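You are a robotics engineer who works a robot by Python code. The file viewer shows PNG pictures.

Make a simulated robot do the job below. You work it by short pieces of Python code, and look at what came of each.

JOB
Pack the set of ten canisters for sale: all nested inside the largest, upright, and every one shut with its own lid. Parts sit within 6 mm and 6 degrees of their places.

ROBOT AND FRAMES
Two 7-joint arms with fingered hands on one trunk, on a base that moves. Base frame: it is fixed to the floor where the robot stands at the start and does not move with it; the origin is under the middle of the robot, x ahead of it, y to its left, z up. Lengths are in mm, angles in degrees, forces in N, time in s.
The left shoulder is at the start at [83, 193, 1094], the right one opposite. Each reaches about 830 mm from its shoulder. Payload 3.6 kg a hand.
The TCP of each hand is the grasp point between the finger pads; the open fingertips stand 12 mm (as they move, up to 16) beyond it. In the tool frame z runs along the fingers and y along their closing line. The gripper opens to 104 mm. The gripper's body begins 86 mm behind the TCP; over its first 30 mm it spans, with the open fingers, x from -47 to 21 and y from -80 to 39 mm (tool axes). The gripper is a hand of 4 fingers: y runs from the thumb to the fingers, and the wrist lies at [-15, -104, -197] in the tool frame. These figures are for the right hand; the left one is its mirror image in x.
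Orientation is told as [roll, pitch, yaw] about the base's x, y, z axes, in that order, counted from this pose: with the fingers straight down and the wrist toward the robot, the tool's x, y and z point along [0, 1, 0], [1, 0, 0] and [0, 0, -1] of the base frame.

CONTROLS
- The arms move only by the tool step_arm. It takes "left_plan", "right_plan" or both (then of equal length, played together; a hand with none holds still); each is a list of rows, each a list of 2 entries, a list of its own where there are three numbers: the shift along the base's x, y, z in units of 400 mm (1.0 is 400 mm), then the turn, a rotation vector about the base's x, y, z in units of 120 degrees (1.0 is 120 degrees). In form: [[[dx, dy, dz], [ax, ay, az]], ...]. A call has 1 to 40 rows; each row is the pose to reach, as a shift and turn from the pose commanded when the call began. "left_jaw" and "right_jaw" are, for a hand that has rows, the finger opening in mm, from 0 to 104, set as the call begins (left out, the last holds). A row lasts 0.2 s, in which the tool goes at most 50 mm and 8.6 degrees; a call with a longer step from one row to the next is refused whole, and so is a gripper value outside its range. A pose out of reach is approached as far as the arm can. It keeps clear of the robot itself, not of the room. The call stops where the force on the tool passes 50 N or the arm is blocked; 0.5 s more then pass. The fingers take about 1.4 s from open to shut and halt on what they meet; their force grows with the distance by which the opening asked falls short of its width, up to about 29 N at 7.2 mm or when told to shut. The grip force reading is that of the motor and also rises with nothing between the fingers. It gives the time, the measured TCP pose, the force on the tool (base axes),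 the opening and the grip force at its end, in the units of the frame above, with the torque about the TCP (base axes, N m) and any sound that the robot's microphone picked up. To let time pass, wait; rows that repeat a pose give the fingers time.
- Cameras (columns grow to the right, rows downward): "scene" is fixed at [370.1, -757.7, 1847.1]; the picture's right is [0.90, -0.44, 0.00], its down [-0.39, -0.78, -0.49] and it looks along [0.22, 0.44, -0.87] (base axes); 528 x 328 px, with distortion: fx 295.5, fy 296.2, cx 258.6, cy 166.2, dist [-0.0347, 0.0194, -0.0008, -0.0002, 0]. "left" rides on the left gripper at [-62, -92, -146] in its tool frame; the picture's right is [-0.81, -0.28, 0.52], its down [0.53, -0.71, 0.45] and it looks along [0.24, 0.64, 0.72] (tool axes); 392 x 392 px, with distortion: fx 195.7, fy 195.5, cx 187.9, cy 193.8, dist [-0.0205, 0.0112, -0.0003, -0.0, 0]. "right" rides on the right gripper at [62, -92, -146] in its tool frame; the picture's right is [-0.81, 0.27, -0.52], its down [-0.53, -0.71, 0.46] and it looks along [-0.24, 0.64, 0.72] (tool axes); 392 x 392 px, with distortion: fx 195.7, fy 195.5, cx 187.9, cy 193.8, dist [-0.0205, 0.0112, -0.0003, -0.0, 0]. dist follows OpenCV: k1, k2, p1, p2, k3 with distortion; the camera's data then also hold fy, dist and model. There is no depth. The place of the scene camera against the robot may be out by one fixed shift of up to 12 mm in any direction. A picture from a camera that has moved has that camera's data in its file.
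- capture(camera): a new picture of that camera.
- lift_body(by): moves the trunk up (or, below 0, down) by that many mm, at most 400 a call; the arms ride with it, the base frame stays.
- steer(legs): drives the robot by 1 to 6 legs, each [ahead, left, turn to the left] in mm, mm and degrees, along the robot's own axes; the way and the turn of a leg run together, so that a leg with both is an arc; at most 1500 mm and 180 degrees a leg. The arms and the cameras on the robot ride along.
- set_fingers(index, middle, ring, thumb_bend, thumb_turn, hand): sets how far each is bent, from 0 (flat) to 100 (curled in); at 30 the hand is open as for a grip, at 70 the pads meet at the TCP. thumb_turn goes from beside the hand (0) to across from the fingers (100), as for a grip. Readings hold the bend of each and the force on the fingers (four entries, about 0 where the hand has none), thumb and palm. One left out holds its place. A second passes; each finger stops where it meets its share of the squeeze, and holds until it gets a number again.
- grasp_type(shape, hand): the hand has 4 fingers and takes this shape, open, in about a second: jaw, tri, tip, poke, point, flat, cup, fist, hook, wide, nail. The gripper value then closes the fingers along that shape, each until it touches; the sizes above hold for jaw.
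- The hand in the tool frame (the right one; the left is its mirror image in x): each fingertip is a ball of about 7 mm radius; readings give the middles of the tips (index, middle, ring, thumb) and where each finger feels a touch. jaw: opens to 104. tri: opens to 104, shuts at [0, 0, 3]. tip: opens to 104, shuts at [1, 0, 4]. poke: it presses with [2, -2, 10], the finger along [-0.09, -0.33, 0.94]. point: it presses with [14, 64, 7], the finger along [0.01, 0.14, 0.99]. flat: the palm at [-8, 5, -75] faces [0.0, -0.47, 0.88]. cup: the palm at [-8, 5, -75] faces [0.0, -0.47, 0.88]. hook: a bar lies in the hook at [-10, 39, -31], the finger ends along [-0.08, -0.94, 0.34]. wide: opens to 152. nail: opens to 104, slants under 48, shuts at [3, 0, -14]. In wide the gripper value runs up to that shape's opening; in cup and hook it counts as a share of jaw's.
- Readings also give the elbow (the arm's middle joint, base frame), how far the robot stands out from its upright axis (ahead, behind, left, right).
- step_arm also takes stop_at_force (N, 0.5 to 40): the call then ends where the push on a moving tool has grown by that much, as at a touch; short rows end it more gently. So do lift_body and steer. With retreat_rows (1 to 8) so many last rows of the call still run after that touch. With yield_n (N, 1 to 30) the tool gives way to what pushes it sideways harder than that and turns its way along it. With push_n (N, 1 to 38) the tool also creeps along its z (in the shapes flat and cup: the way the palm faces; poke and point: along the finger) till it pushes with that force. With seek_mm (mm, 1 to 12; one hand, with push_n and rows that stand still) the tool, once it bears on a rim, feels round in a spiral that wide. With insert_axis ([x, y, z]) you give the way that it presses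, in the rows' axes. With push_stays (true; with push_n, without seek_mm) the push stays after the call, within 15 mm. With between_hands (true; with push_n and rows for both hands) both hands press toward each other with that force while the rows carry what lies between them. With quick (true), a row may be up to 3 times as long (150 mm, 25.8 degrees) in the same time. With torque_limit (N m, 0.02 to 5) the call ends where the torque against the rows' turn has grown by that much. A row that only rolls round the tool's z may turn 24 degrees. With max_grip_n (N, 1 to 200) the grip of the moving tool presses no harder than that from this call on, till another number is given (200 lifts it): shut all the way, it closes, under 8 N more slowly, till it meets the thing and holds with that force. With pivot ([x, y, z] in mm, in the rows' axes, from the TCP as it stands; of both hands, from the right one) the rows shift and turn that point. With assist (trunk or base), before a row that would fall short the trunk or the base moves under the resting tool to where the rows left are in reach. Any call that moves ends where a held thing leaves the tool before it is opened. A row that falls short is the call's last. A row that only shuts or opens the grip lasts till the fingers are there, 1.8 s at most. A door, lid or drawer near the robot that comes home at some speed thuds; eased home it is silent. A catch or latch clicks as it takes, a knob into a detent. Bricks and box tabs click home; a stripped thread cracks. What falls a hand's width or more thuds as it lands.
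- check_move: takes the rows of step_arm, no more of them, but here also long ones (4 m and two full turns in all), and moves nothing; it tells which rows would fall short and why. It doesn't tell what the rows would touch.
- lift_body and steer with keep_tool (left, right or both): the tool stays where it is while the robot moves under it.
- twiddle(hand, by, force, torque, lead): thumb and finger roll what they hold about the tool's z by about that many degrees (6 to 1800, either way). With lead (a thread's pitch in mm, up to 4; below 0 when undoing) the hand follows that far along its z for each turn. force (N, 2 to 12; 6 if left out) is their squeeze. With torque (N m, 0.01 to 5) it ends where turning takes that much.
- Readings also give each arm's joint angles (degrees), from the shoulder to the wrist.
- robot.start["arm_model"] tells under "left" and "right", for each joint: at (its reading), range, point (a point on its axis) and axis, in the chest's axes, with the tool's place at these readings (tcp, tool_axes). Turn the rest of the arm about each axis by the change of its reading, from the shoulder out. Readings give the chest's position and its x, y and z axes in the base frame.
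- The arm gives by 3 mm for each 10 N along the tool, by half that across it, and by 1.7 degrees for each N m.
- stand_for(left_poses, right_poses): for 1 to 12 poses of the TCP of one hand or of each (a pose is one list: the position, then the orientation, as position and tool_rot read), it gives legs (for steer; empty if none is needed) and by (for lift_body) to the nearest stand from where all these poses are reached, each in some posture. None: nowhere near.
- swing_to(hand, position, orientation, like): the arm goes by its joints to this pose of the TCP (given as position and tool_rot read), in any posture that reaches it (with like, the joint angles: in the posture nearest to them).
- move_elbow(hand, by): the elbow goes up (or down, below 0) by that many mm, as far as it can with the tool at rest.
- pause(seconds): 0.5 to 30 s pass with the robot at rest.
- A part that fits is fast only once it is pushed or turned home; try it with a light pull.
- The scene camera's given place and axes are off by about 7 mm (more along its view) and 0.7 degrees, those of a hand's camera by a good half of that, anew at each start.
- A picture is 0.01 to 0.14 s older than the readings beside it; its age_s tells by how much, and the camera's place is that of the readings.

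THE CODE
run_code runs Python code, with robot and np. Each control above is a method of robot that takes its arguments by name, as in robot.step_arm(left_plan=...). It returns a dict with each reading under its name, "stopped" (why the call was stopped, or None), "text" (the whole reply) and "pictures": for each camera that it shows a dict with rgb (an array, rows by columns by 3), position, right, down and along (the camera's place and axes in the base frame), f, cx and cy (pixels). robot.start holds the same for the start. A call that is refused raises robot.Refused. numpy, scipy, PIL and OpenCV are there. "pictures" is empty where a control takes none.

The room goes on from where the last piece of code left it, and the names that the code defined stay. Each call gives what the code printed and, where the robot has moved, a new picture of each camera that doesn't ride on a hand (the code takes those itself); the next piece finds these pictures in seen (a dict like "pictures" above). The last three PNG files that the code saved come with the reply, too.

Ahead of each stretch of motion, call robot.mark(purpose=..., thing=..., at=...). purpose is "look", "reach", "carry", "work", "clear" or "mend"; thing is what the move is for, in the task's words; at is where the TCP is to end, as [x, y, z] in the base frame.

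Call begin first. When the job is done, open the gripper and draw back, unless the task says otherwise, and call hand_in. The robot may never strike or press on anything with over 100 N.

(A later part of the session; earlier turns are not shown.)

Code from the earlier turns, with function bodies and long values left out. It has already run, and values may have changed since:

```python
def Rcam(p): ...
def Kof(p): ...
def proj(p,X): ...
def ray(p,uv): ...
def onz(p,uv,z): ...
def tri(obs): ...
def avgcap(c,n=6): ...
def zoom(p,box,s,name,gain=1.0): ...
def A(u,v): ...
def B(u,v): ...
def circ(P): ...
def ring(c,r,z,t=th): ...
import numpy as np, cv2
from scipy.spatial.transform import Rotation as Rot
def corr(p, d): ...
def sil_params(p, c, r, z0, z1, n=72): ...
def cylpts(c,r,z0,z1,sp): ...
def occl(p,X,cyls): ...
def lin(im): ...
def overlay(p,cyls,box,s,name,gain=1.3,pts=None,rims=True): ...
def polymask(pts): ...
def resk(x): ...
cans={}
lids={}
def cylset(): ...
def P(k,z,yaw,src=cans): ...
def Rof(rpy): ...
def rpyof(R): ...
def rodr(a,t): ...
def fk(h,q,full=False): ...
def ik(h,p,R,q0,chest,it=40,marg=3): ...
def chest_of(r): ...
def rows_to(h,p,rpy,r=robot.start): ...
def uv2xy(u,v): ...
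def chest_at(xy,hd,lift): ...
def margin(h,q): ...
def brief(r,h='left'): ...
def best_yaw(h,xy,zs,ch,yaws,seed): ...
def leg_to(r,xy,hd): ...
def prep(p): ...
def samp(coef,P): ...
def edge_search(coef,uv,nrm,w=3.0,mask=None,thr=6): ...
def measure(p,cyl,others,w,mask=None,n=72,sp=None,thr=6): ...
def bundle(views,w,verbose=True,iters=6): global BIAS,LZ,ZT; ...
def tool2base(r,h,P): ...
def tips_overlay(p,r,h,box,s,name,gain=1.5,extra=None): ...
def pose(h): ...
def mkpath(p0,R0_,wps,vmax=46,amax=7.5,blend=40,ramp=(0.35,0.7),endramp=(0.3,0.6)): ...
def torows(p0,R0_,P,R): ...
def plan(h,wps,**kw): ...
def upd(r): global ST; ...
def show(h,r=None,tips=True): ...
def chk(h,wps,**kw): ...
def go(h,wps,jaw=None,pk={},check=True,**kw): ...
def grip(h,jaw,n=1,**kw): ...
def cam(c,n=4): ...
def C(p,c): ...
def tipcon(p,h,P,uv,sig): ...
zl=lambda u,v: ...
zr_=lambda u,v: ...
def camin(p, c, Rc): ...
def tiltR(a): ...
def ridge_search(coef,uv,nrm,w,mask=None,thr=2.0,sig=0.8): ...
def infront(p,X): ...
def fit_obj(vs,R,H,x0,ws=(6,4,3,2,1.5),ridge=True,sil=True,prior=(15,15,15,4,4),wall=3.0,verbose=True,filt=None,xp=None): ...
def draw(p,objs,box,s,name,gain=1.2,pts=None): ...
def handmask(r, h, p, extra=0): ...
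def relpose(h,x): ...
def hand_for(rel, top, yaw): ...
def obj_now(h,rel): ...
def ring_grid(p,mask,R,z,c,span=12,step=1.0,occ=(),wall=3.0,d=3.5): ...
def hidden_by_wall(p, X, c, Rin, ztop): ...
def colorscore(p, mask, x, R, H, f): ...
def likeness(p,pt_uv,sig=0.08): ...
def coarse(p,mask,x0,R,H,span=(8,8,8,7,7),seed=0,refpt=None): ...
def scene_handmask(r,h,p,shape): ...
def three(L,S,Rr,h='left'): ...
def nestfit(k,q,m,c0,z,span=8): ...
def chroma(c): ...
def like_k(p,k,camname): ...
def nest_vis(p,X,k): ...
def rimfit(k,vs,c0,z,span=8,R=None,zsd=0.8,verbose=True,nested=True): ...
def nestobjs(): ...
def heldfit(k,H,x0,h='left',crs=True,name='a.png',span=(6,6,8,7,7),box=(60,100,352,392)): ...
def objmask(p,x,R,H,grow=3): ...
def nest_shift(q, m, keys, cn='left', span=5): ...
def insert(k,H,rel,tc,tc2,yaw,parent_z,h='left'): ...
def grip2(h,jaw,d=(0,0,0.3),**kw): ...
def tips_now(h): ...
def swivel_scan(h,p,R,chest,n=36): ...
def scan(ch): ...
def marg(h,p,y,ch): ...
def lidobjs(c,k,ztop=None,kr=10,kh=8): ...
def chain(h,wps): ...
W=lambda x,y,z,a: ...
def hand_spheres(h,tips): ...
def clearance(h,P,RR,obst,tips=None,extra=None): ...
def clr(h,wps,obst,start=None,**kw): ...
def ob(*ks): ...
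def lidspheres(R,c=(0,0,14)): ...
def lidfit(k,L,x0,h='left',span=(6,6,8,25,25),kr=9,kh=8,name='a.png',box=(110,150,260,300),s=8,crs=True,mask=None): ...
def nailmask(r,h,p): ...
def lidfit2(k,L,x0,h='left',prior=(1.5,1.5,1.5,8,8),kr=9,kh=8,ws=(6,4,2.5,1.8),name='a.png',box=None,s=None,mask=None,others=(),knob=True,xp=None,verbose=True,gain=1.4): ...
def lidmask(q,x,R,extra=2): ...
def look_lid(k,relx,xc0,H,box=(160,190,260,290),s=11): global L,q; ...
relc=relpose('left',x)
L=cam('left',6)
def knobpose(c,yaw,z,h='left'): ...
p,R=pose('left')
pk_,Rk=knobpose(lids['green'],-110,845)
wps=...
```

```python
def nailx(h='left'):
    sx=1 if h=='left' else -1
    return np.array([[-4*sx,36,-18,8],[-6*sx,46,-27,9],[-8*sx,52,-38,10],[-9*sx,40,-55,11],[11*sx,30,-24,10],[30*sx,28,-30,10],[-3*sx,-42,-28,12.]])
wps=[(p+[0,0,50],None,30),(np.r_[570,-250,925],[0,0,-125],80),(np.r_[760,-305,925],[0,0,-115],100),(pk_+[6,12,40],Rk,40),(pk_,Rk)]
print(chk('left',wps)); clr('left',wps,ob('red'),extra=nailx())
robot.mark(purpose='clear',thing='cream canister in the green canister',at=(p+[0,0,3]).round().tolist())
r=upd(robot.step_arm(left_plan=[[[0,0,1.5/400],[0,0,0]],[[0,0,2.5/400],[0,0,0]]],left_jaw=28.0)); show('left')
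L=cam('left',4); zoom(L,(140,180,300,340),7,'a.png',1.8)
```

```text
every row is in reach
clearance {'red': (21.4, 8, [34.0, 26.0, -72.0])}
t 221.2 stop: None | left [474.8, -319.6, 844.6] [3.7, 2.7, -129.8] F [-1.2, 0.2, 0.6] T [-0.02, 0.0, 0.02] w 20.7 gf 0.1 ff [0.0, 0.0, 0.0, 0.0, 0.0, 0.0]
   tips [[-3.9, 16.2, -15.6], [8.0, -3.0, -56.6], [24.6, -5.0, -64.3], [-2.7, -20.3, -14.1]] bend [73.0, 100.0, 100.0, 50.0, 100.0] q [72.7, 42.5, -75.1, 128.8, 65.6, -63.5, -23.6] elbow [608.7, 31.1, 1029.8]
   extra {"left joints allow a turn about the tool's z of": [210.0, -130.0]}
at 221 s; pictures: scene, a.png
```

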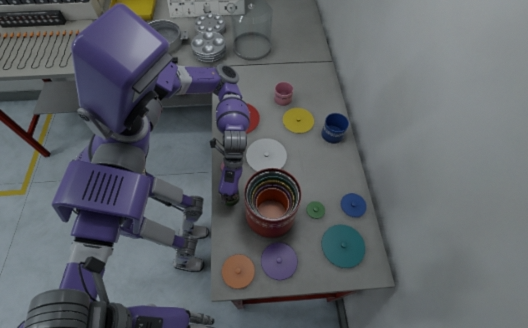

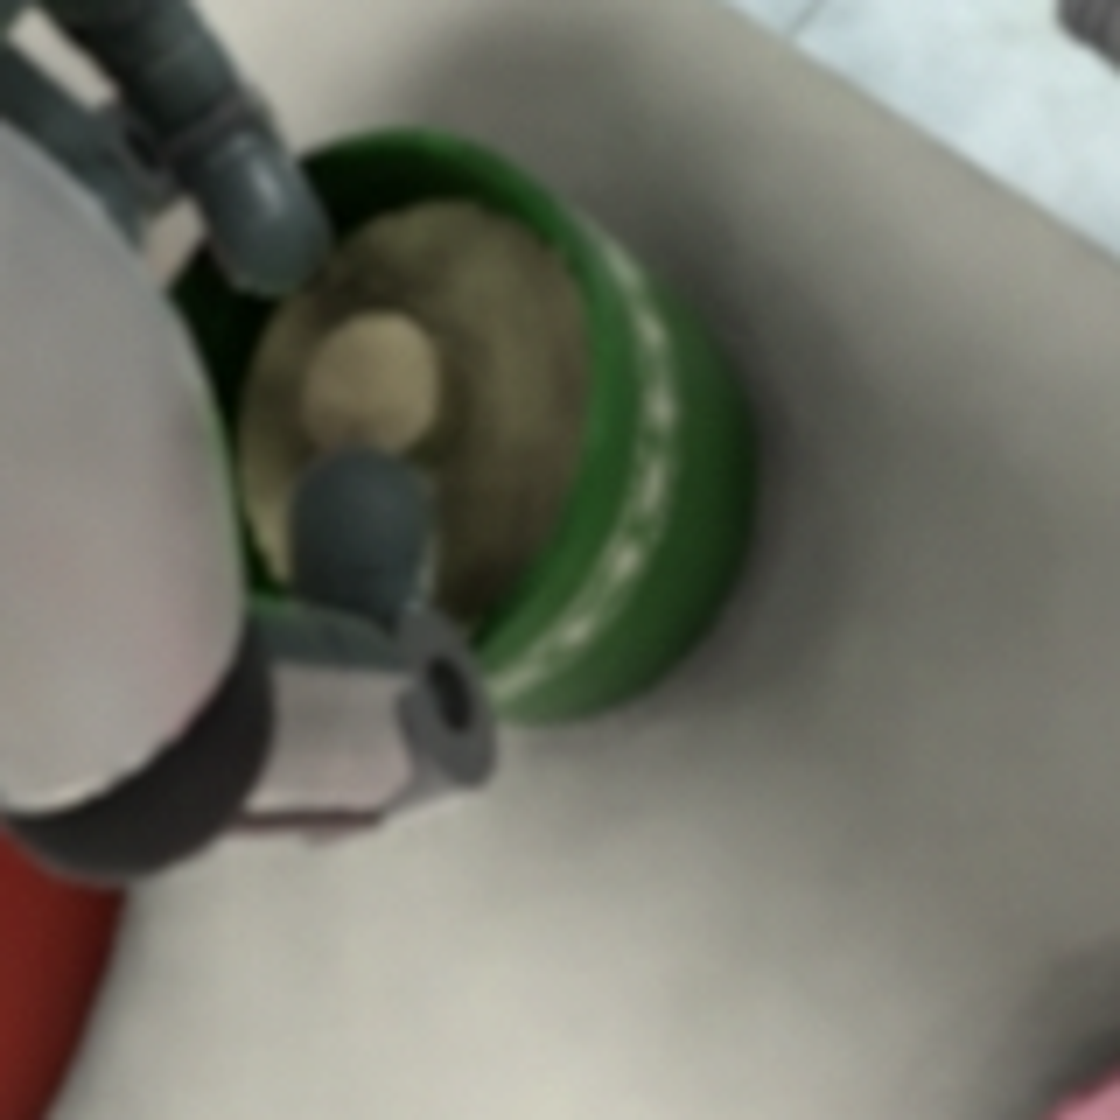

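```python
q=C(L,'left'); kt=onz(q,[140+371/7-0.5,180+382/7-0.5],850.6); print('cream knob top if seated',kt)
p,R=pose('left'); wps[0]=(p+[0,0,50],None,30)
robot.mark(purpose='reach',thing='green lid',at=[round(pk_[0]),round(pk_[1]),801])
r=go('left',wps,pk=dict(vmax=44,ramp=(0.3,0.6),endramp=(0.25,0.5,0.8)))
L=cam('left',6); q=C(L,'left')
x,_=lidfit2('green',L,np.r_[lids['green'][:2],807.8,0,0],name='a.png',prior=(4,4,0.5,0.01,0.01),kr=9.5,kh=9.5,gain=2)
zoom(L,(0,0,392,392),3,'b.png',1.3)
```

```text
cream knob top if seated [[ 471.53502958 -314.92881393  850.6       ]]
t 225.0 stop: None | left [740.6, -501.1, 847.3] [-0.4, 0.0, -110.3] F [-0.8, -0.3, 0.0] T [-0.02, 0.05, 0.01] w 27.6 gf 0.0 ff [0.0, 0.0, 0.1, 0.0, 0.0, 0.0]
   tips [[-1.9, 20.4, -14.0], [8.3, -3.2, -47.2], [25.1, -6.8, -55.3], [-1.8, -22.3, -15.2]] bend [71.0, 93.0, 95.0, 50.0, 100.0] q [93.3, 4.3, -63.4, 33.9, 90.6, -65.4, -64.0] elbow [607.4, -189.6, 1086.4]
   extra {"left joints allow a turn about the tool's z of": [0.0, -140.0]}
green lid [ 738.2 -499.1  807.5    0.    -0. ] n 130 med 0.29 sd [0.14 0.22 0.4  0.01 0.01] rel [-2.7 -1.  39.8] [-0.007  0.    -1.   ]
at 225 s; pictures: scene, a.png, b.png
```

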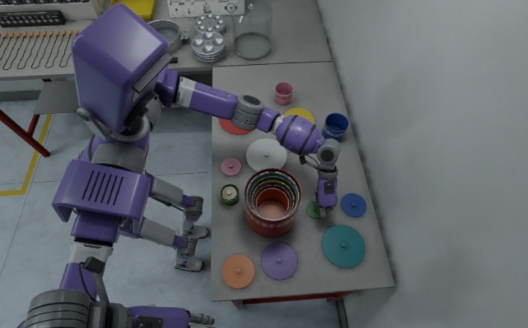

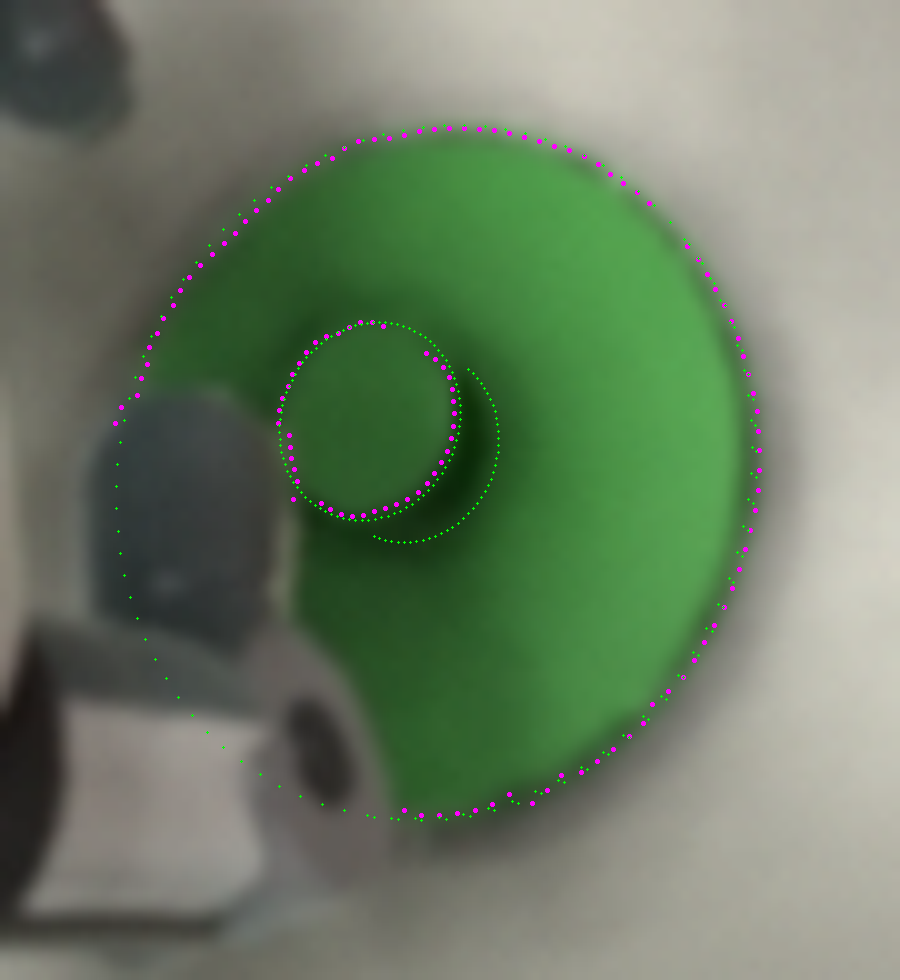

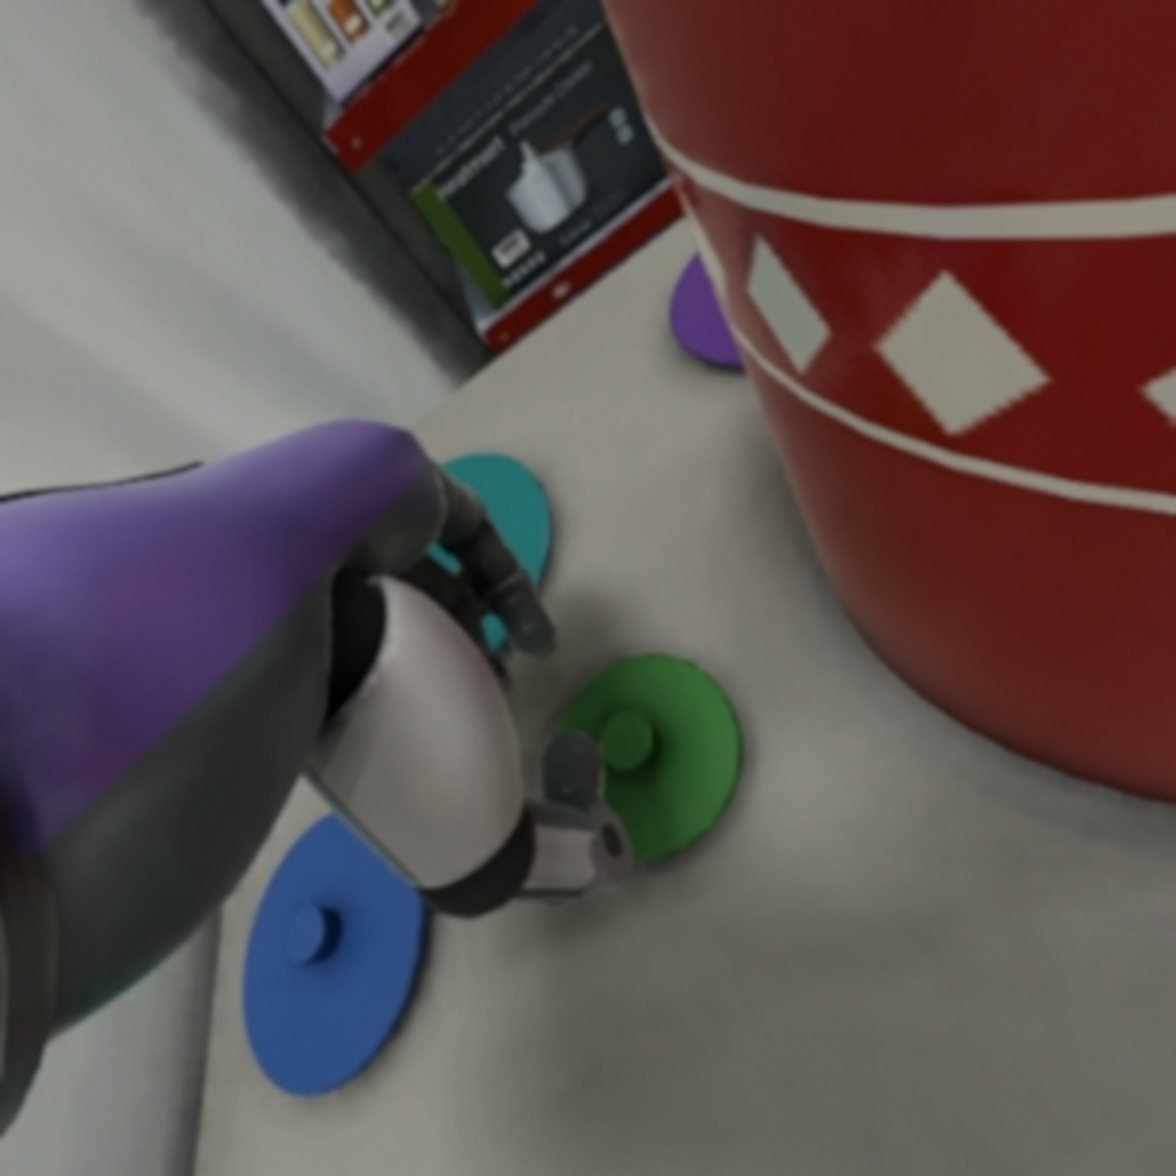

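```python
def pinch_knob(h,xl,ztop=807.8,tgt=(-2.5,-1.5),gn=6):
    p,R=pose(h); sx=1 if h=='left' else -1
    Rl=Rof([0,0,rpyof(R)[2]])
    t=np.r_[xl[:2],0]-Rl@np.array([tgt[0]*sx,tgt[1],0]); t[2]=ztop-1
    go(h,[(t+[0,0,10],Rl,4),(t,Rl)],pk=dict(vmax=16,ramp=(0.5,),endramp=(0.4,0.7)),check=False)
    r=upd(robot.step_arm(**{h+'_plan':[[[0,0,-z/400],[0,0,0]] for z in (3,6,9,12)]},stop_at_force=2)); show(h,tips=False)
    r=upd(robot.step_arm(**{h+'_plan':[[[0,0,0],[0,0,0]]]*3,h+'_jaw':0.0},max_grip_n=gn,push_n=3)); show(h)
pinch_knob('left',x)
L=cam('left',6); q=C(L,'left')
xl,relg=lidfit2('green',L,np.r_[x[:3],0,0],name='a.png',prior=(3,3,1,3,3),kr=9.5,kh=9.5,gain=2)
```

```text
t 226.1 stop: None | left [739.4, -500.5, 806.0] [0.1, -0.1, -110.2] F [-0.3, -1.0, -0.3] T [-0.04, -0.01, 0.0] w 27.6 gf 0.1 ff [0.1, 0.0, 0.0, 0.0, 0.1, 0.0]
   tips [[-1.9, 20.4, -14.0], [8.3, -3.2, -47.2], [25.1, -6.8, -55.3], [-1.8, -22.3, -15.2]] bend [71.0, 93.0, 95.0, 50.0, 100.0] q [92.0, -1.8, -61.1, 19.9, 91.3, -62.6, -74.6] elbow [591.0, -213.3, 1081.4]
   extra {"left joints allow a turn about the tool's z of": [0.0, -130.0]}
t 227.3 stop: stopped in row 3 (left hand): the force on the tool changed by as much as was asked; the commanded pose now lies on the row's line, as far along as the tool got | left [739.1, -502.4, 801.4] [0.1, -0.1, -110.3] F [0.8, -0.6, 2.2] T [-0.06, 0.02, 0.01] w 28.4 gf 0.0 ff [2.1, 0.0, 0.1, 0.0, 0.1, 0.1]
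   extra {'left_touch': [[-5.9, 16.9, -7.8], None, None, None], "left joints allow a turn about the tool's z of": [0.0, -130.0], 'stopped in row 3 (left hand)': "the force on the tool changed by as much as was asked; the commanded pose now lies on the row's line, as far along as the tool got"}
t 229.0 stop: None | left [741.2, -502.1, 801.2] [0.1, -0.1, -110.2] F [0.7, 0.5, 4.0] T [-0.07, 0.04, -0.02] w 13.3 gf 6.6 ff [8.4, 0.0, 0.1, 0.0, 8.5, 0.1]
   tips [[-4.5, 10.6, -13.6], [8.3, -4.4, -51.2], [24.5, -7.1, -59.4], [-2.8, -18.0, -14.7]] bend [74.0, 95.0, 97.0, 50.0, 100.0] q [93.3, -2.8, -67.3, 16.7, 98.5, -61.4, -76.8] elbow [584.2, -222.3, 1085.4]
   extra {'left_mean force': [0.21, 0.01, 2.84], 'left_touch': [[-4.0, 7.0, -12.1], None, None, [-3.6, -13.2, -14.8]], 'right_mean force': [0.1, 0.44, 0.05], "left joints allow a turn about the tool's z of": [0.0, -130.0]}
green lid [ 7.384e+02 -4.987e+02  8.083e+02  1.300e+00 -1.000e-01] n 86 med 0.17 sd [0.15 0.44 0.63 0.69 0.88] rel [-3.8 -2.2 -7.1] [ 0.008  0.024 -1.   ]
at 229 s; pictures: scene, a.png
```

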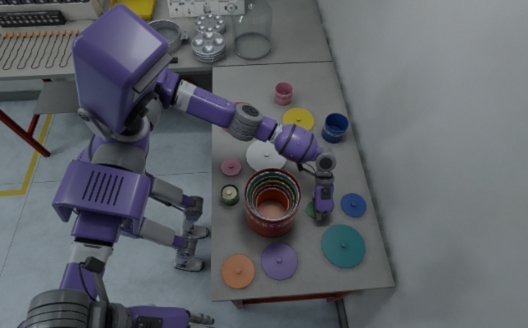

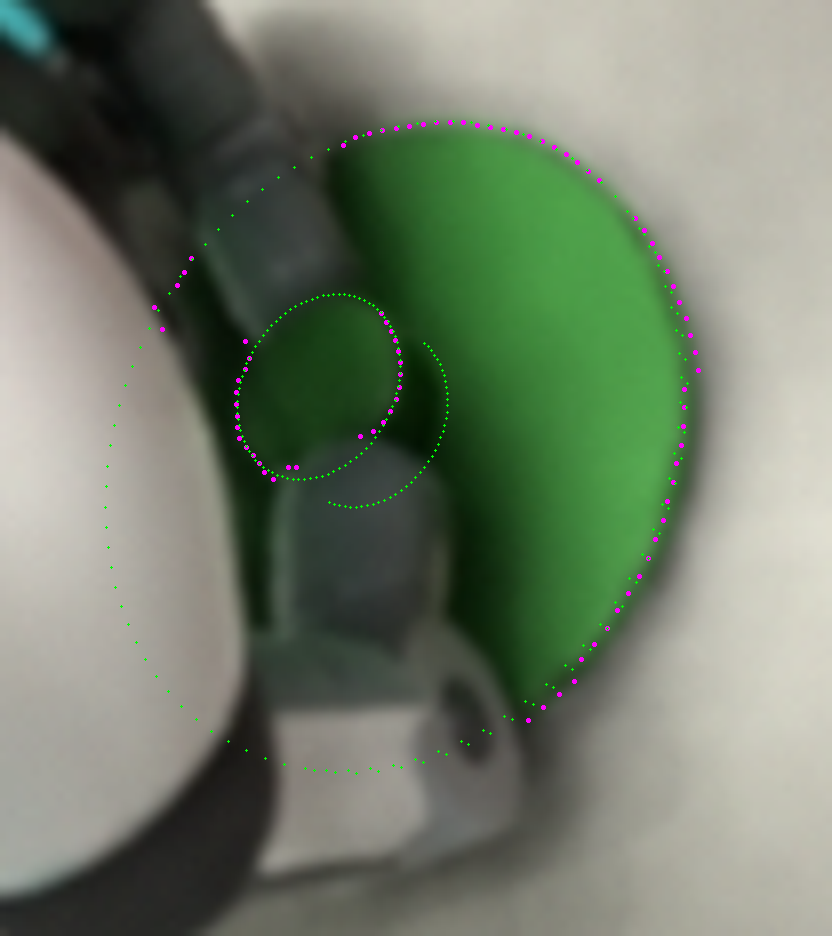

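```python
p,R=pose('left'); relg=(np.array([-3.5,-2.5,-7.5]),np.array([0.0,0.015,-1])/np.hypot(1,0.015))
g=np.array(cans['green'][:2]); pg,Rg=hand_for(relg,[g[0],g[1],867],-130)
wps=[(p+[0,0,22],None,10),(p+[6,12,85],R,50),(np.r_[760,-305,925],[0,0,-115],100),(np.r_[570,-250,925],[0,0,-125],80),(pg+[0,0,28],Rg,30),(pg,Rg)]
print(chk('left',wps)); clr('left',wps,ob('red','green'),extra=np.r_[nailx(),lidspheres(34,(-3,-2,-4))])
robot.mark(purpose='carry',thing='green lid onto the green canister',at=(pg-[0,0,12]).round().tolist())
r=go('left',wps,pk=dict(vmax=40,ramp=(0.2,0.25,0.45,0.7),endramp=(0.2,0.4,0.7)))
L=cam('left',6); q=C(L,'left')
xl,relg=lidfit2('green',L,obj_now('left',relg),name='a.png',prior=(3,3,1,5,5),kr=9.5,kh=9.5,gain=2)
mm=nailmask(L['state'],'left',q)|lidmask(q,xl,34,3)
xg,bg=fit_obj([(q,mm,[],0)],33.7,51.5,np.r_[g,851.3,0,0],ws=(4,3,2,1.5),ridge=False,prior=(4,4,0.7,0.01,0.01))
draw(q,[(xg,33.7,51.5),(xl,34,3)],(150,180,280,310),9,'b.png',gain=2.2,pts=fit_obj.pts[0])
```

```text
every row is in reach
clearance {'red': (17.1, 53, [25.0, 18.0, -80.0]), 'green': (7.6, 59, [-3.0, -32.0, -4.0])}
t 233.2 stop: None | left [475.6, -323.5, 857.5] [0.2, -0.6, -130.0] F [0.4, -0.2, -0.4] T [0.0, 0.0, 0.0] w 12.1 gf 5.9 ff [6.7, 0.0, 0.0, 0.1, 6.8, 0.0]
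   tips [[-2.8, 11.6, -12.4], [8.5, -1.2, -59.4], [24.7, -3.8, -65.9], [-2.4, -17.8, -15.8]] bend [74.0, 100.0, 100.0, 50.0, 100.0] q [77.3, 43.7, -77.2, 126.7, 74.8, -59.5, -25.9] elbow [620.4, 33.4, 1048.6]
   extra {'left_touch': [[-2.1, 6.8, -13.4], None, None, [-3.0, -12.5, -14.8]], "left joints allow a turn about the tool's z of": [200.0, -100.0]}
green lid [ 475.7 -317.2  864.9    1.4   -3.2] n 83 med 0.22 sd [0.18 0.43 0.65 0.74 0.79] rel [-3.9 -4.8 -7.5] [-0.024  0.066 -0.998]
top [ 474.3 -317.5  851.3] tilt [0. 0.] bottom [ 474.3 -317.5  799.8] n 38 med 0.14 sd [0.21 0.25 0.68 0.01 0.01]
at 233 s; pictures: scene, a.png, b.png
```

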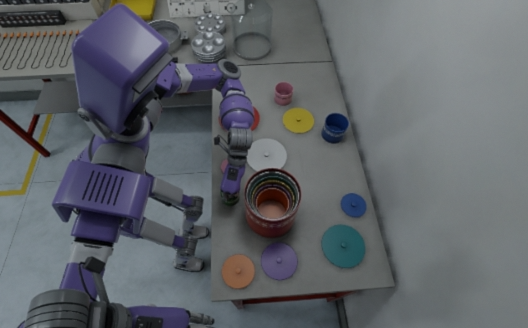

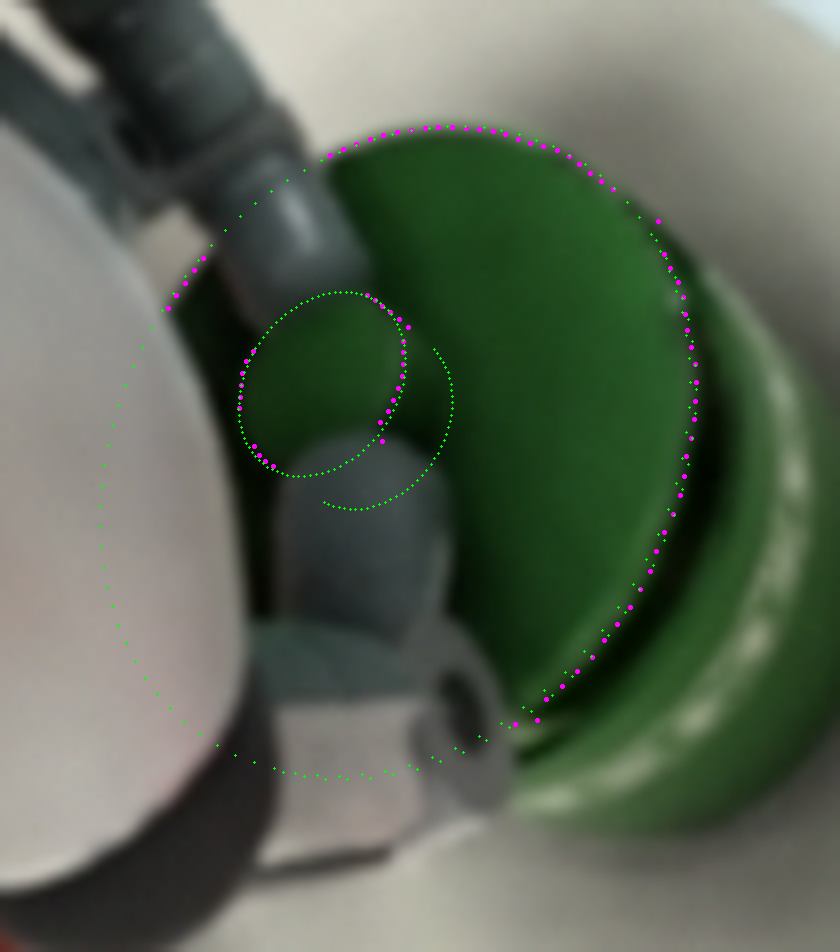

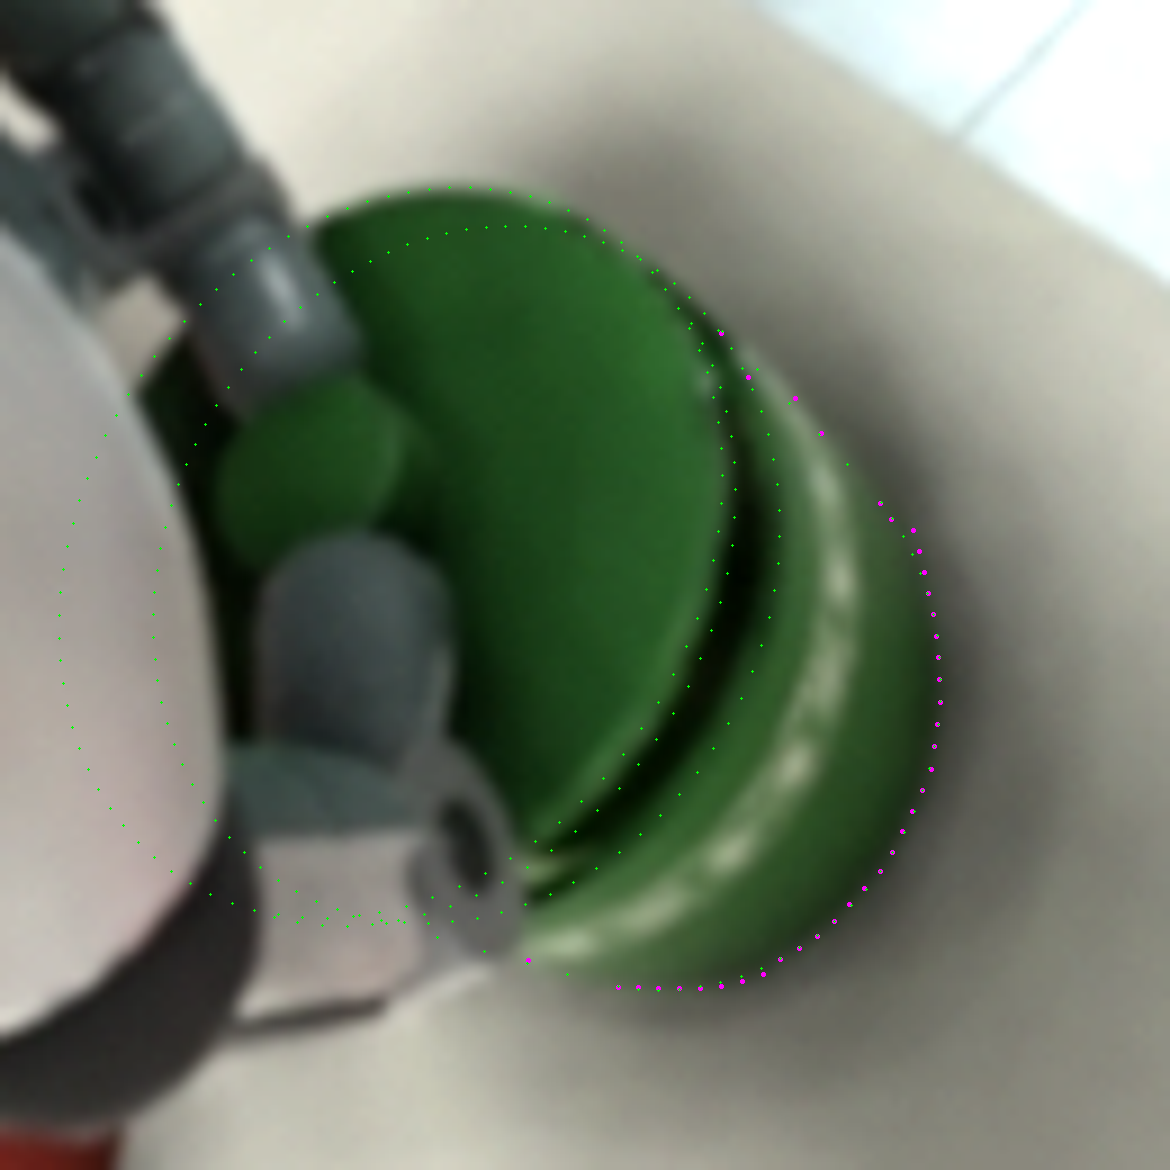

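```python
def seat(h,relx,xl,shift,axis_true,drop,f=2.5):
    p,R=pose(h); a=np.array(axis_true,float); a/=np.linalg.norm(a)
    v=R@a; ax=np.cross(v,[0,0,1.]); s=np.linalg.norm(ax); rv=ax/s*np.degrees(np.arctan2(s,v[2])) if s>1e-9 else np.zeros(3)
    piv=R@(relx[0]+np.array([0,0,4.]))
    zs=[-1.0]; 
    while zs[-1]>-drop: zs.append(zs[-1]-2.5)
    rows=[[[shift[0]/400,shift[1]/400,z/400],[float(u) for u in rv/120]] for z in zs]
    r=upd(robot.step_arm(**{h+'_plan':rows},pivot=[float(u) for u in piv],stop_at_force=f)); show(h); return r
seat('left',relg,xl,(-0.7,0.6),(-0.025,0.042,-1),15)
L=cam('left',6); q=C(L,'left')
xl2,_=lidfit2('green',L,obj_now('left',relg),name=None,prior=(3,3,1,5,5),kr=9.5,kh=9.5,gain=2)
mm=nailmask(L['state'],'left',q)|lidmask(q,xl2,34,3)
xg,bg=fit_obj([(q,mm,[],0)],33.7,51.5,np.r_[g,851.3,0,0],ws=(4,3,2,1.5),ridge=False,prior=(4,4,0.7,0.01,0.01))
zoom(L,(150,180,280,310),9,'b.png',2.2)
```

```text
t 235.0 stop: stopped in row 6 (left hand): the force on the tool changed by as much as was asked; the commanded pose now lies on the row's line, as far along as the tool got | left [474.9, -322.4, 849.9] [-1.6, -2.3, -130.1] F [0.7, -0.2, 0.1] T [0.01, 0.0, 0.02] w 12.2 gf 6.2 ff [7.4, 0.0, 0.0, 0.0, 8.4, 0.0]
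   tips [[-2.8, 11.6, -12.4], [8.5, -1.2, -59.4], [24.7, -3.8, -65.9], [-2.4, -17.8, -15.8]] bend [74.0, 100.0, 100.0, 50.0, 100.0] q [75.9, 44.1, -77.0, 124.7, 77.4, -57.8, -29.0] elbow [617.1, 34.6, 1043.3]
   extra {'left_touch': [[-1.8, 6.1, -12.7], None, None, [-2.1, -12.4, -14.4]], "left joints allow a turn about the tool's z of": [190.0, -120.0], 'stopped in row 6 (left hand)': "the force on the tool changed by as much as was asked; the commanded pose now lies on the row's line, as far along as the tool got"}
green lid [ 4.753e+02 -3.148e+02  8.571e+02 -4.000e+00  3.000e-01] n 72 med 0.29 sd [0.23 0.49 0.84 0.88 0.98] rel [-4.8 -5.8 -7.4] [-0.069 -0.017 -0.997]
top [ 474.  -320.1  851.4] tilt [ 0. -0.] bottom [ 474.  -320.1  799.9] n 35 med 0.19 sd [0.24 0.27 0.68 0.01 0.01]
at 235 s; pictures: scene, b.png
```

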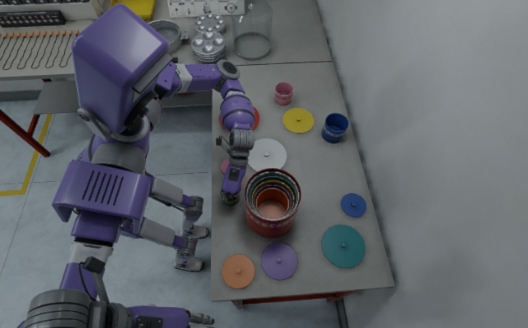

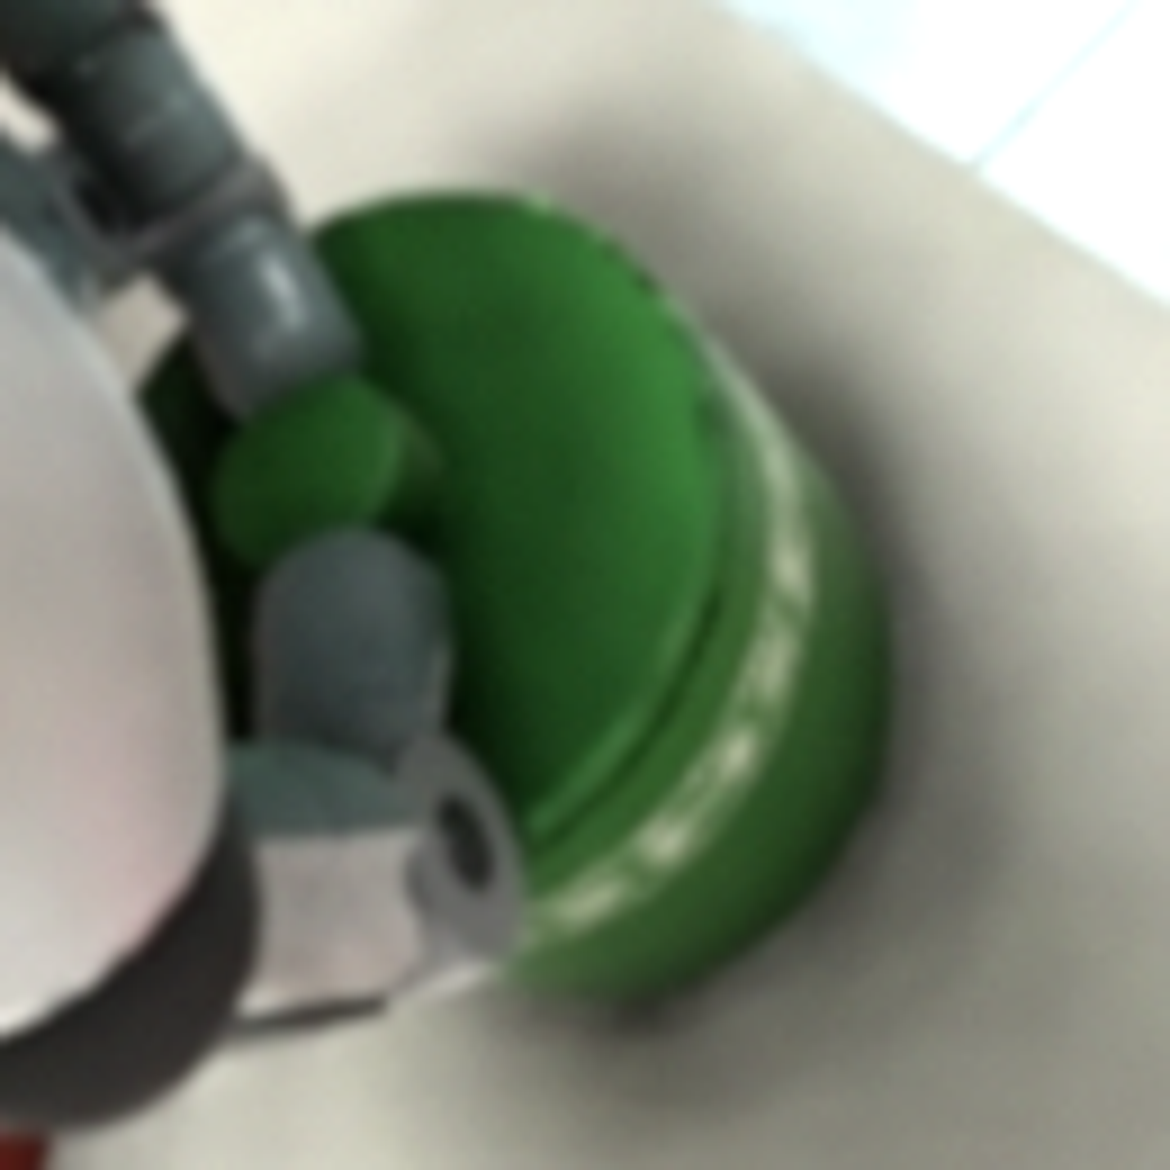

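```python
p,R=pose('left')
robot.mark(purpose='work',thing='press the green lid home',at=(p-[0,0,3]).round().tolist())
r=upd(robot.step_arm(left_plan=[[[0,0,0],[0,0,0]]]*5,push_n=15,insert_axis=[0,0,-1])); show('left')
L=cam('left',6); q=C(L,'left'); zoom(L,(150,180,280,310),9,'b.png',2.2)
```

```text
t 236.1 stop: None | left [474.0, -322.8, 847.1] [-1.4, -2.3, -129.8] F [1.3, 0.6, 13.8] T [0.11, -0.09, 0.04] w 14.6 gf 5.9 ff [12.2, 0.0, 0.1, 0.0, 22.0, 0.1]
   tips [[-4.0, 10.6, -13.8], [8.5, -1.2, -59.4], [24.7, -3.8, -65.9], [-1.8, -17.9, -16.4]] bend [74.0, 100.0, 100.0, 50.0, 100.0] q [75.6, 44.0, -77.1, 124.5, 76.9, -57.6, -29.0] elbow [616.7, 35.5, 1040.4]
   extra {'left_mean force': [0.97, 1.04, 10.17], 'left_touch': [[-4.2, 7.9, -10.7], None, None, [-0.5, -16.9, -10.3]], 'right_mean force': [0.0, 0.31, -0.1], "left joints allow a turn about the tool's z of": [190.0, -130.0], 'heard': 'snap'}
at 236 s; pictures: scene, b.png
```

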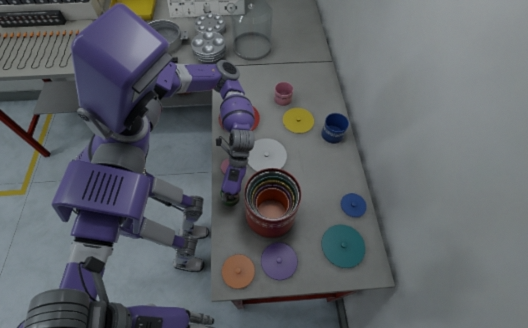

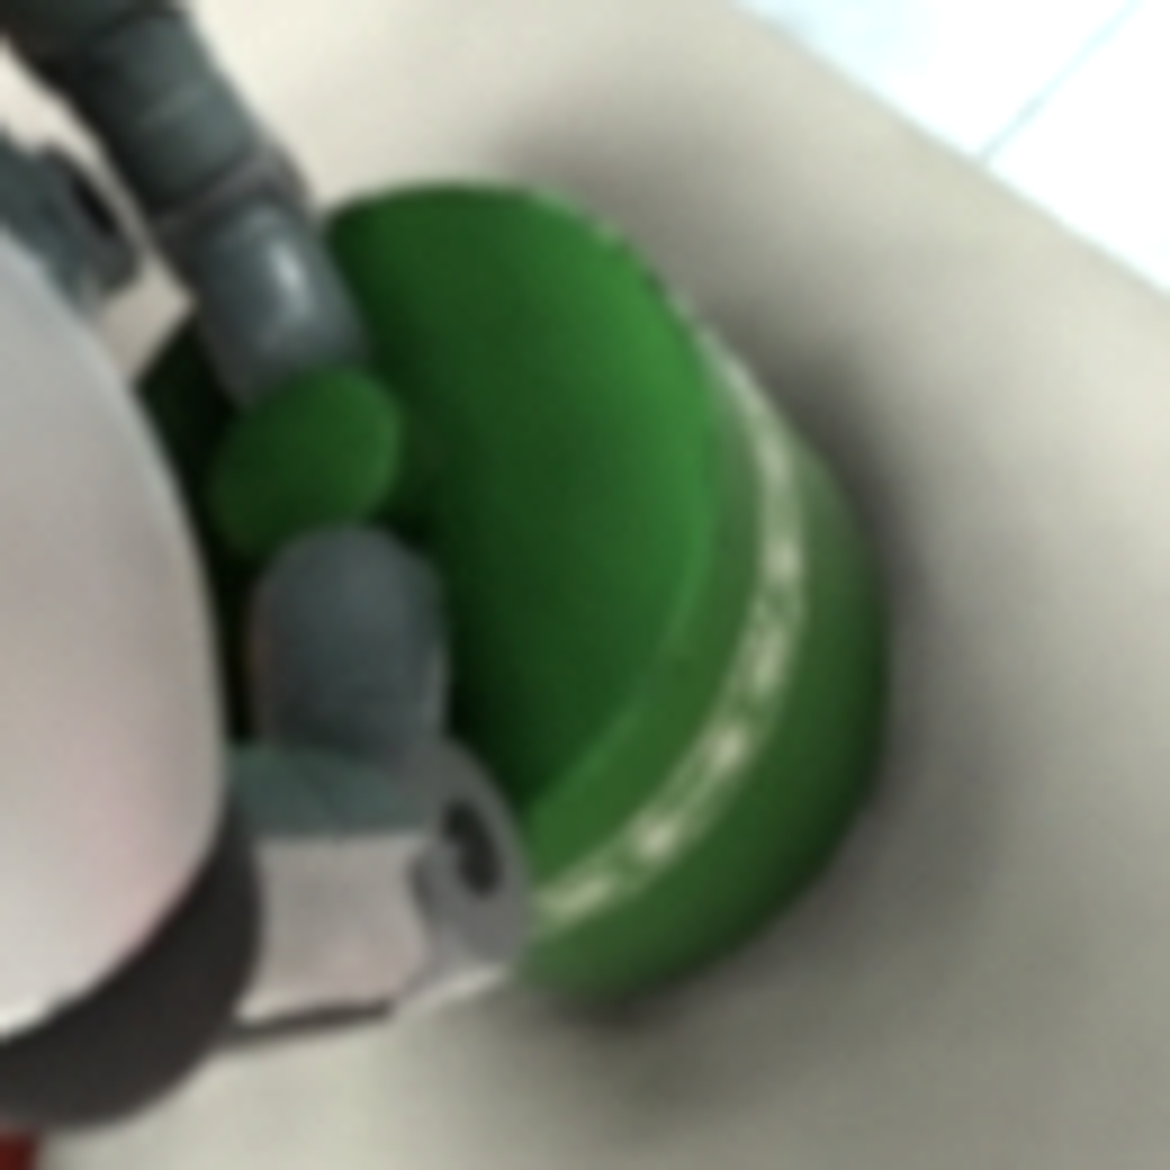

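```python
Lseat=L; qs=q; ms=nailmask(L['state'],'left',q)
xs,bs=fit_obj([(qs,ms,[],0)],34,55,np.r_[474.2,-319,854.8,0,0],ws=(3,2,1.5),ridge=False,prior=(2,2,1,5,5))
p,R=pose('left'); relc=(np.array([-3.5,-3,-7.5]),R.T@[0,0,1.]); print(relc)
pc=np.array(cans['pink'][:2])
for yaw in (-70,-60,-45):
    pp,Rp=hand_for(relc,[pc[0],pc[1],867.8+55+12],yaw)
    wps=[(p+[0,0,45],None,25),(np.r_[600,-235,925],[-1.4,-2.3,-115],100),(pp+[-25,-25,8],Rp,30),(pp,Rp)]
    print(yaw,chk('left',wps),'|',chk('left',wps+[(pp-[0,0,75],Rp)])); clr('left',wps,ob('red','pink','blue'),extra=np.r_[nailx(),lidspheres(34,(-3,-2,43))])
```

```text
top [ 475.3 -317.3  854. ] tilt [-2.89  2.51] bottom [ 472.9 -320.   799.1] n 53 med 0.29 sd [0.48 1.16 0.87 1.27 0.6 ]
(array([-3.5, -3. , -7.5]), array([-0.0244125 ,  0.04013179, -0.99889613]))
-70 every row is in reach | every row is in reach
clearance {'red': (15.5, 7, [34.0, 26.0, -72.0]), 'pink': (11.0, 60, [8.0, -30.0, 43.0]), 'blue': (178.0, 49, [8.0, 26.0, 43.0])}
-60 every row is in reach | every row is in reach
clearance {'red': (15.5, 7, [34.0, 26.0, -72.0]), 'pink': (11.0, 60, [8.0, -30.0, 43.0]), 'blue': (177.6, 49, [8.0, 26.0, 43.0])}
-45 every row is in reach | every row is in reach
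clearance {'red': (15.5, 7, [34.0, 26.0, -72.0]), 'pink': (11.0, 60, [8.0, -30.0, 43.0]), 'blue': (176.0, 50, [-8.0, 52.0, -38.0])}
at 236 s; pictures: scene
```

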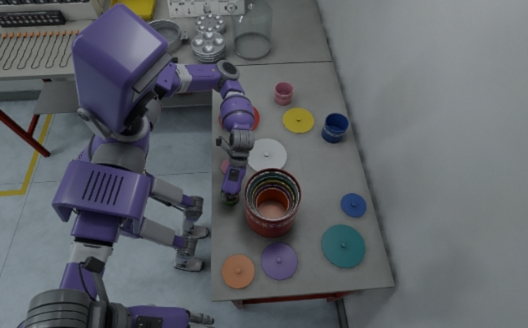

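```python
yaw=-60; pp,Rp=hand_for(relc,[pc[0],pc[1],867.8+55+12-8.5+8.5],yaw)
wps=[(p+[0,0,50],None,25),(np.r_[595,-225,930],[-1.4,-2.3,-115],100),(pp+[-25,-25,10],Rp,30),(pp,Rp)]
robot.mark(purpose='carry',thing='shut green canister into the pink canister',at=(pp-[0,0,68]).round().tolist())
# the commanded pose lies about 8 mm under the measured one after the press
def go_off(h,wps,off,pk={},**kw):
    p0,R0_=pose(h); p0=p0+np.array(off,float); P,RR=mkpath(p0,R0_,wps,**pk); rows=torows(p0,R0_,P,RR)
    t=robot.check_move(**{h+'_plan':rows})['text'].split('\n')[0]
    if 'every row is in reach' not in t: raise RuntimeError(t)
    jaw=kw.pop('jaw',None)
    if jaw is not None: kw[h+'_jaw']=float(jaw)
    r=upd(robot.step_arm(**{h+'_plan':rows},**kw)); show(h); return r
r=go_off('left',wps,[0,0,-7],pk=dict(vmax=36,ramp=(0.2,0.2,0.35,0.55,0.8),endramp=(0.2,0.4,0.7)))
L=cam('left',6); q=C(L,'left'); m=nailmask(L['state'],'left',q)
x,b=fit_obj([(q,m,[],0)],34,55,obj_now('left',relc),ws=(5,3,2,1.5),ridge=False,prior=(2,2,1,5,5)); pts=fit_obj.pts[0]
mm=m|lidmask(q,x,34,3)|lidmask(q,np.r_[b,x[3:]],34,4)
xp_,bp=fit_obj([(q,mm,[],0)],40.8,68,np.r_[pc,867.8,0,0],ws=(4,3,2,1.5),ridge=False,prior=(4,4,0.7,0.01,0.01))
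draw(q,[(x,34,55),(xp_,40.8,68)],(140,180,300,340),7,'a.png',gain=1.6,pts=np.r_[pts,fit_obj.pts[0]])
```

```text
t 241.0 stop: None | left [886.1, 31.6, 928.0] [-1.4, -2.7, -60.2] F [-0.5, 0.4, -0.9] T [-0.01, 0.02, -0.03] w 12.4 gf 6.0 ff [6.7, 0.0, 0.0, 0.0, 6.6, 0.1]
   tips [[-3.1, 11.0, -14.7], [8.5, -1.2, -59.4], [24.7, -3.8, -65.9], [-1.9, -17.7, -13.8]] bend [74.0, 100.0, 100.0, 50.0, 100.0] q [78.5, 79.9, -58.7, 67.2, 119.9, -57.8, -56.6] elbow [564.7, 187.6, 1159.3]
   extra {'left_touch': [[-3.1, 6.2, -12.9], None, None, [-2.7, -12.2, -14.4]], "left joints allow a turn about the tool's z of": [40.0, -190.0]}
top [882.9  36.2 934.8] tilt [-4.76 -3.47] bottom [886.2  31.6 880.1] n 53 med 0.16 sd [0.94 0.78 0.87 0.82 1.05]
top [883.4  32.4 868.1] tilt [-0.  0.] bottom [883.4  32.4 800.1] n 49 med 0.23 sd [0.21 0.2  0.65 0.01 0.01]
at 241 s; pictures: scene, a.png
```

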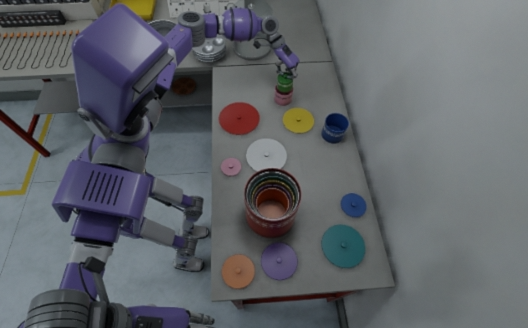

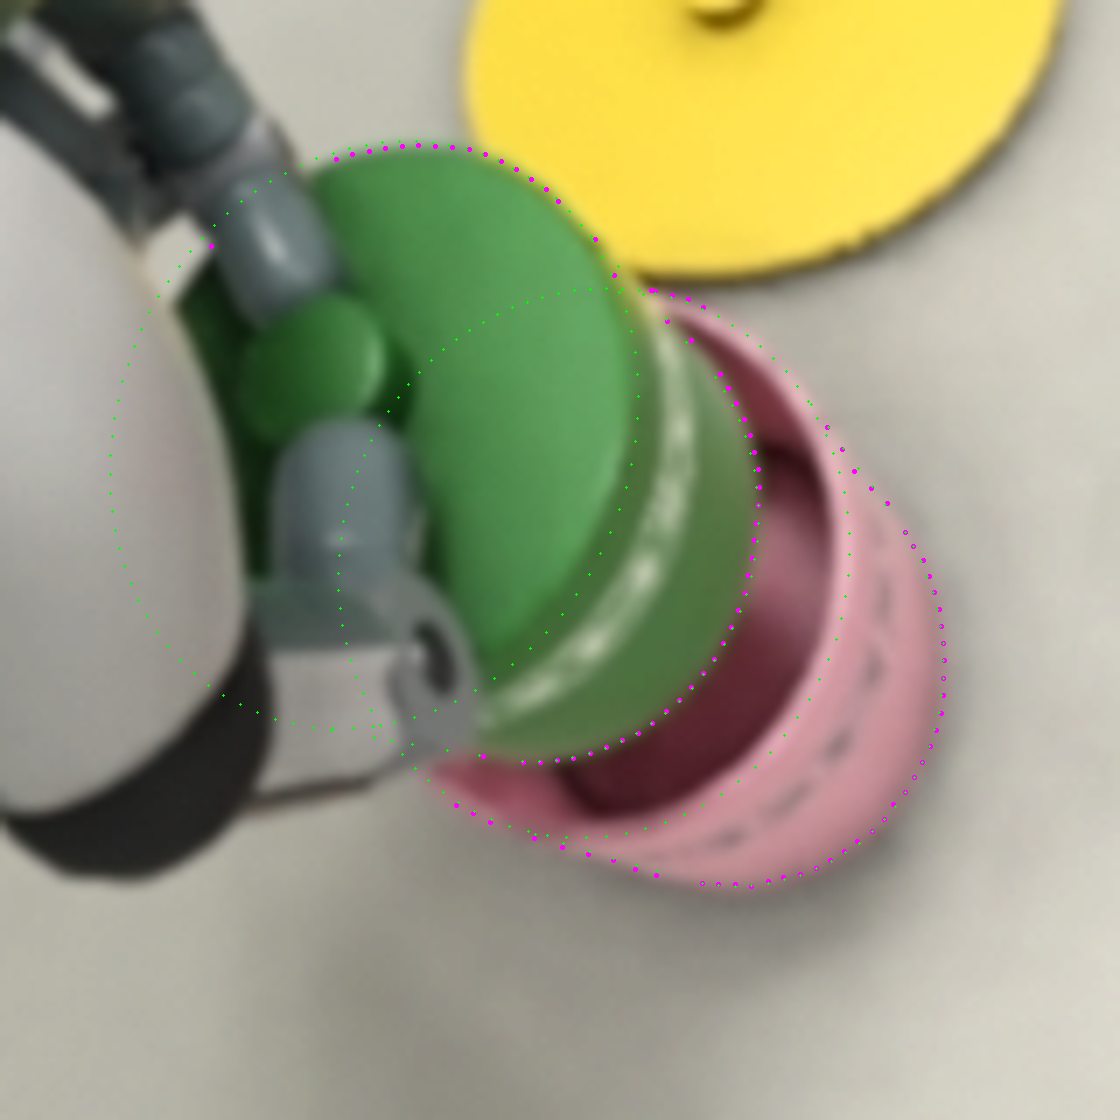

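```python
def lower_in(h,shift,rv,mid_depth,fast,slow,f=2):
    p,R=pose(h); Rd=Rot.from_rotvec(rv,degrees=True).as_matrix(); piv=p+[0,0,-mid_depth]
    p1=piv+Rd@(p-piv)+np.r_[shift,-6]; R1=Rd@R
    go(h,[(p1,R1,3),(p1-[0,0,fast-6],R1)],pk=dict(vmax=13,amax=2.5,ramp=(0.4,0.7),endramp=(0.5,)),check=False)
    n=int(np.ceil(slow/4)); r=upd(robot.step_arm(**{h+'_plan':[[[0,0,-slow*(i+1)/n/400],[0,0,0]] for i in range(n)]},stop_at_force=f)); show(h)
lower_in('left',(0.0,-1.1),(1.5,1.4,0),20,61,20)
L=cam('left',6); q=C(L,'left'); zoom(L,(140,170,300,330),7,'a.png',1.6); print(obj_now('left',relc))
```

```text
t 242.7 stop: None | left [886.3, 32.6, 864.9] [-2.1, -0.3, -60.2] F [-0.4, -0.4, -0.2] T [0.01, -0.01, 0.04] w 12.4 gf 6.1 ff [6.7, 0.0, 0.0, 0.0, 6.7, 0.1]
   tips [[-3.1, 11.0, -14.7], [8.5, -1.2, -59.4], [24.7, -3.8, -65.9], [-1.9, -17.7, -13.8]] bend [74.0, 100.0, 100.0, 50.0, 100.0] q [73.2, 74.6, -59.1, 61.2, 120.4, -54.7, -61.3] elbow [574.6, 172.3, 1133.4]
   extra {'left_touch': [[-3.3, 6.0, -13.5], None, None, [-3.0, -11.7, -14.3]], "left joints allow a turn about the tool's z of": [30.0, -30.0]}
t 244.2 stop: stopped in row 4 (left hand): the force on the tool changed by as much as was asked; the commanded pose now lies on the row's line, as far along as the tool got | left [888.3, 31.3, 856.8] [-1.9, -0.5, -60.1] F [-1.0, -1.2, -0.1] T [0.01, 0.03, 0.04] w 13.3 gf 5.9 ff [6.9, 0.0, 0.1, 0.0, 7.6, 0.1]
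   tips [[-3.1, 11.0, -14.7], [8.5, -1.2, -59.4], [24.7, -3.8, -65.9], [-2.6, -17.6, -15.1]] bend [74.0, 100.0, 100.0, 50.0, 100.0] q [72.5, 73.6, -58.8, 59.8, 120.5, -54.3, -62.3] elbow [578.3, 163.6, 1128.8]
   extra {'left_touch': [[-3.1, 6.0, -14.2], None, None, [-2.2, -12.4, -14.9]], "left joints allow a turn about the tool's z of": [30.0, -30.0], 'stopped in row 4 (left hand)': "the force on the tool changed by as much as was asked; the commanded pose now lies on the row's line, as far along as the tool got"}
[883.9545767   32.33838343 864.3854503    1.31160212   1.33070157]
at 244 s; pictures: scene, a.png
```

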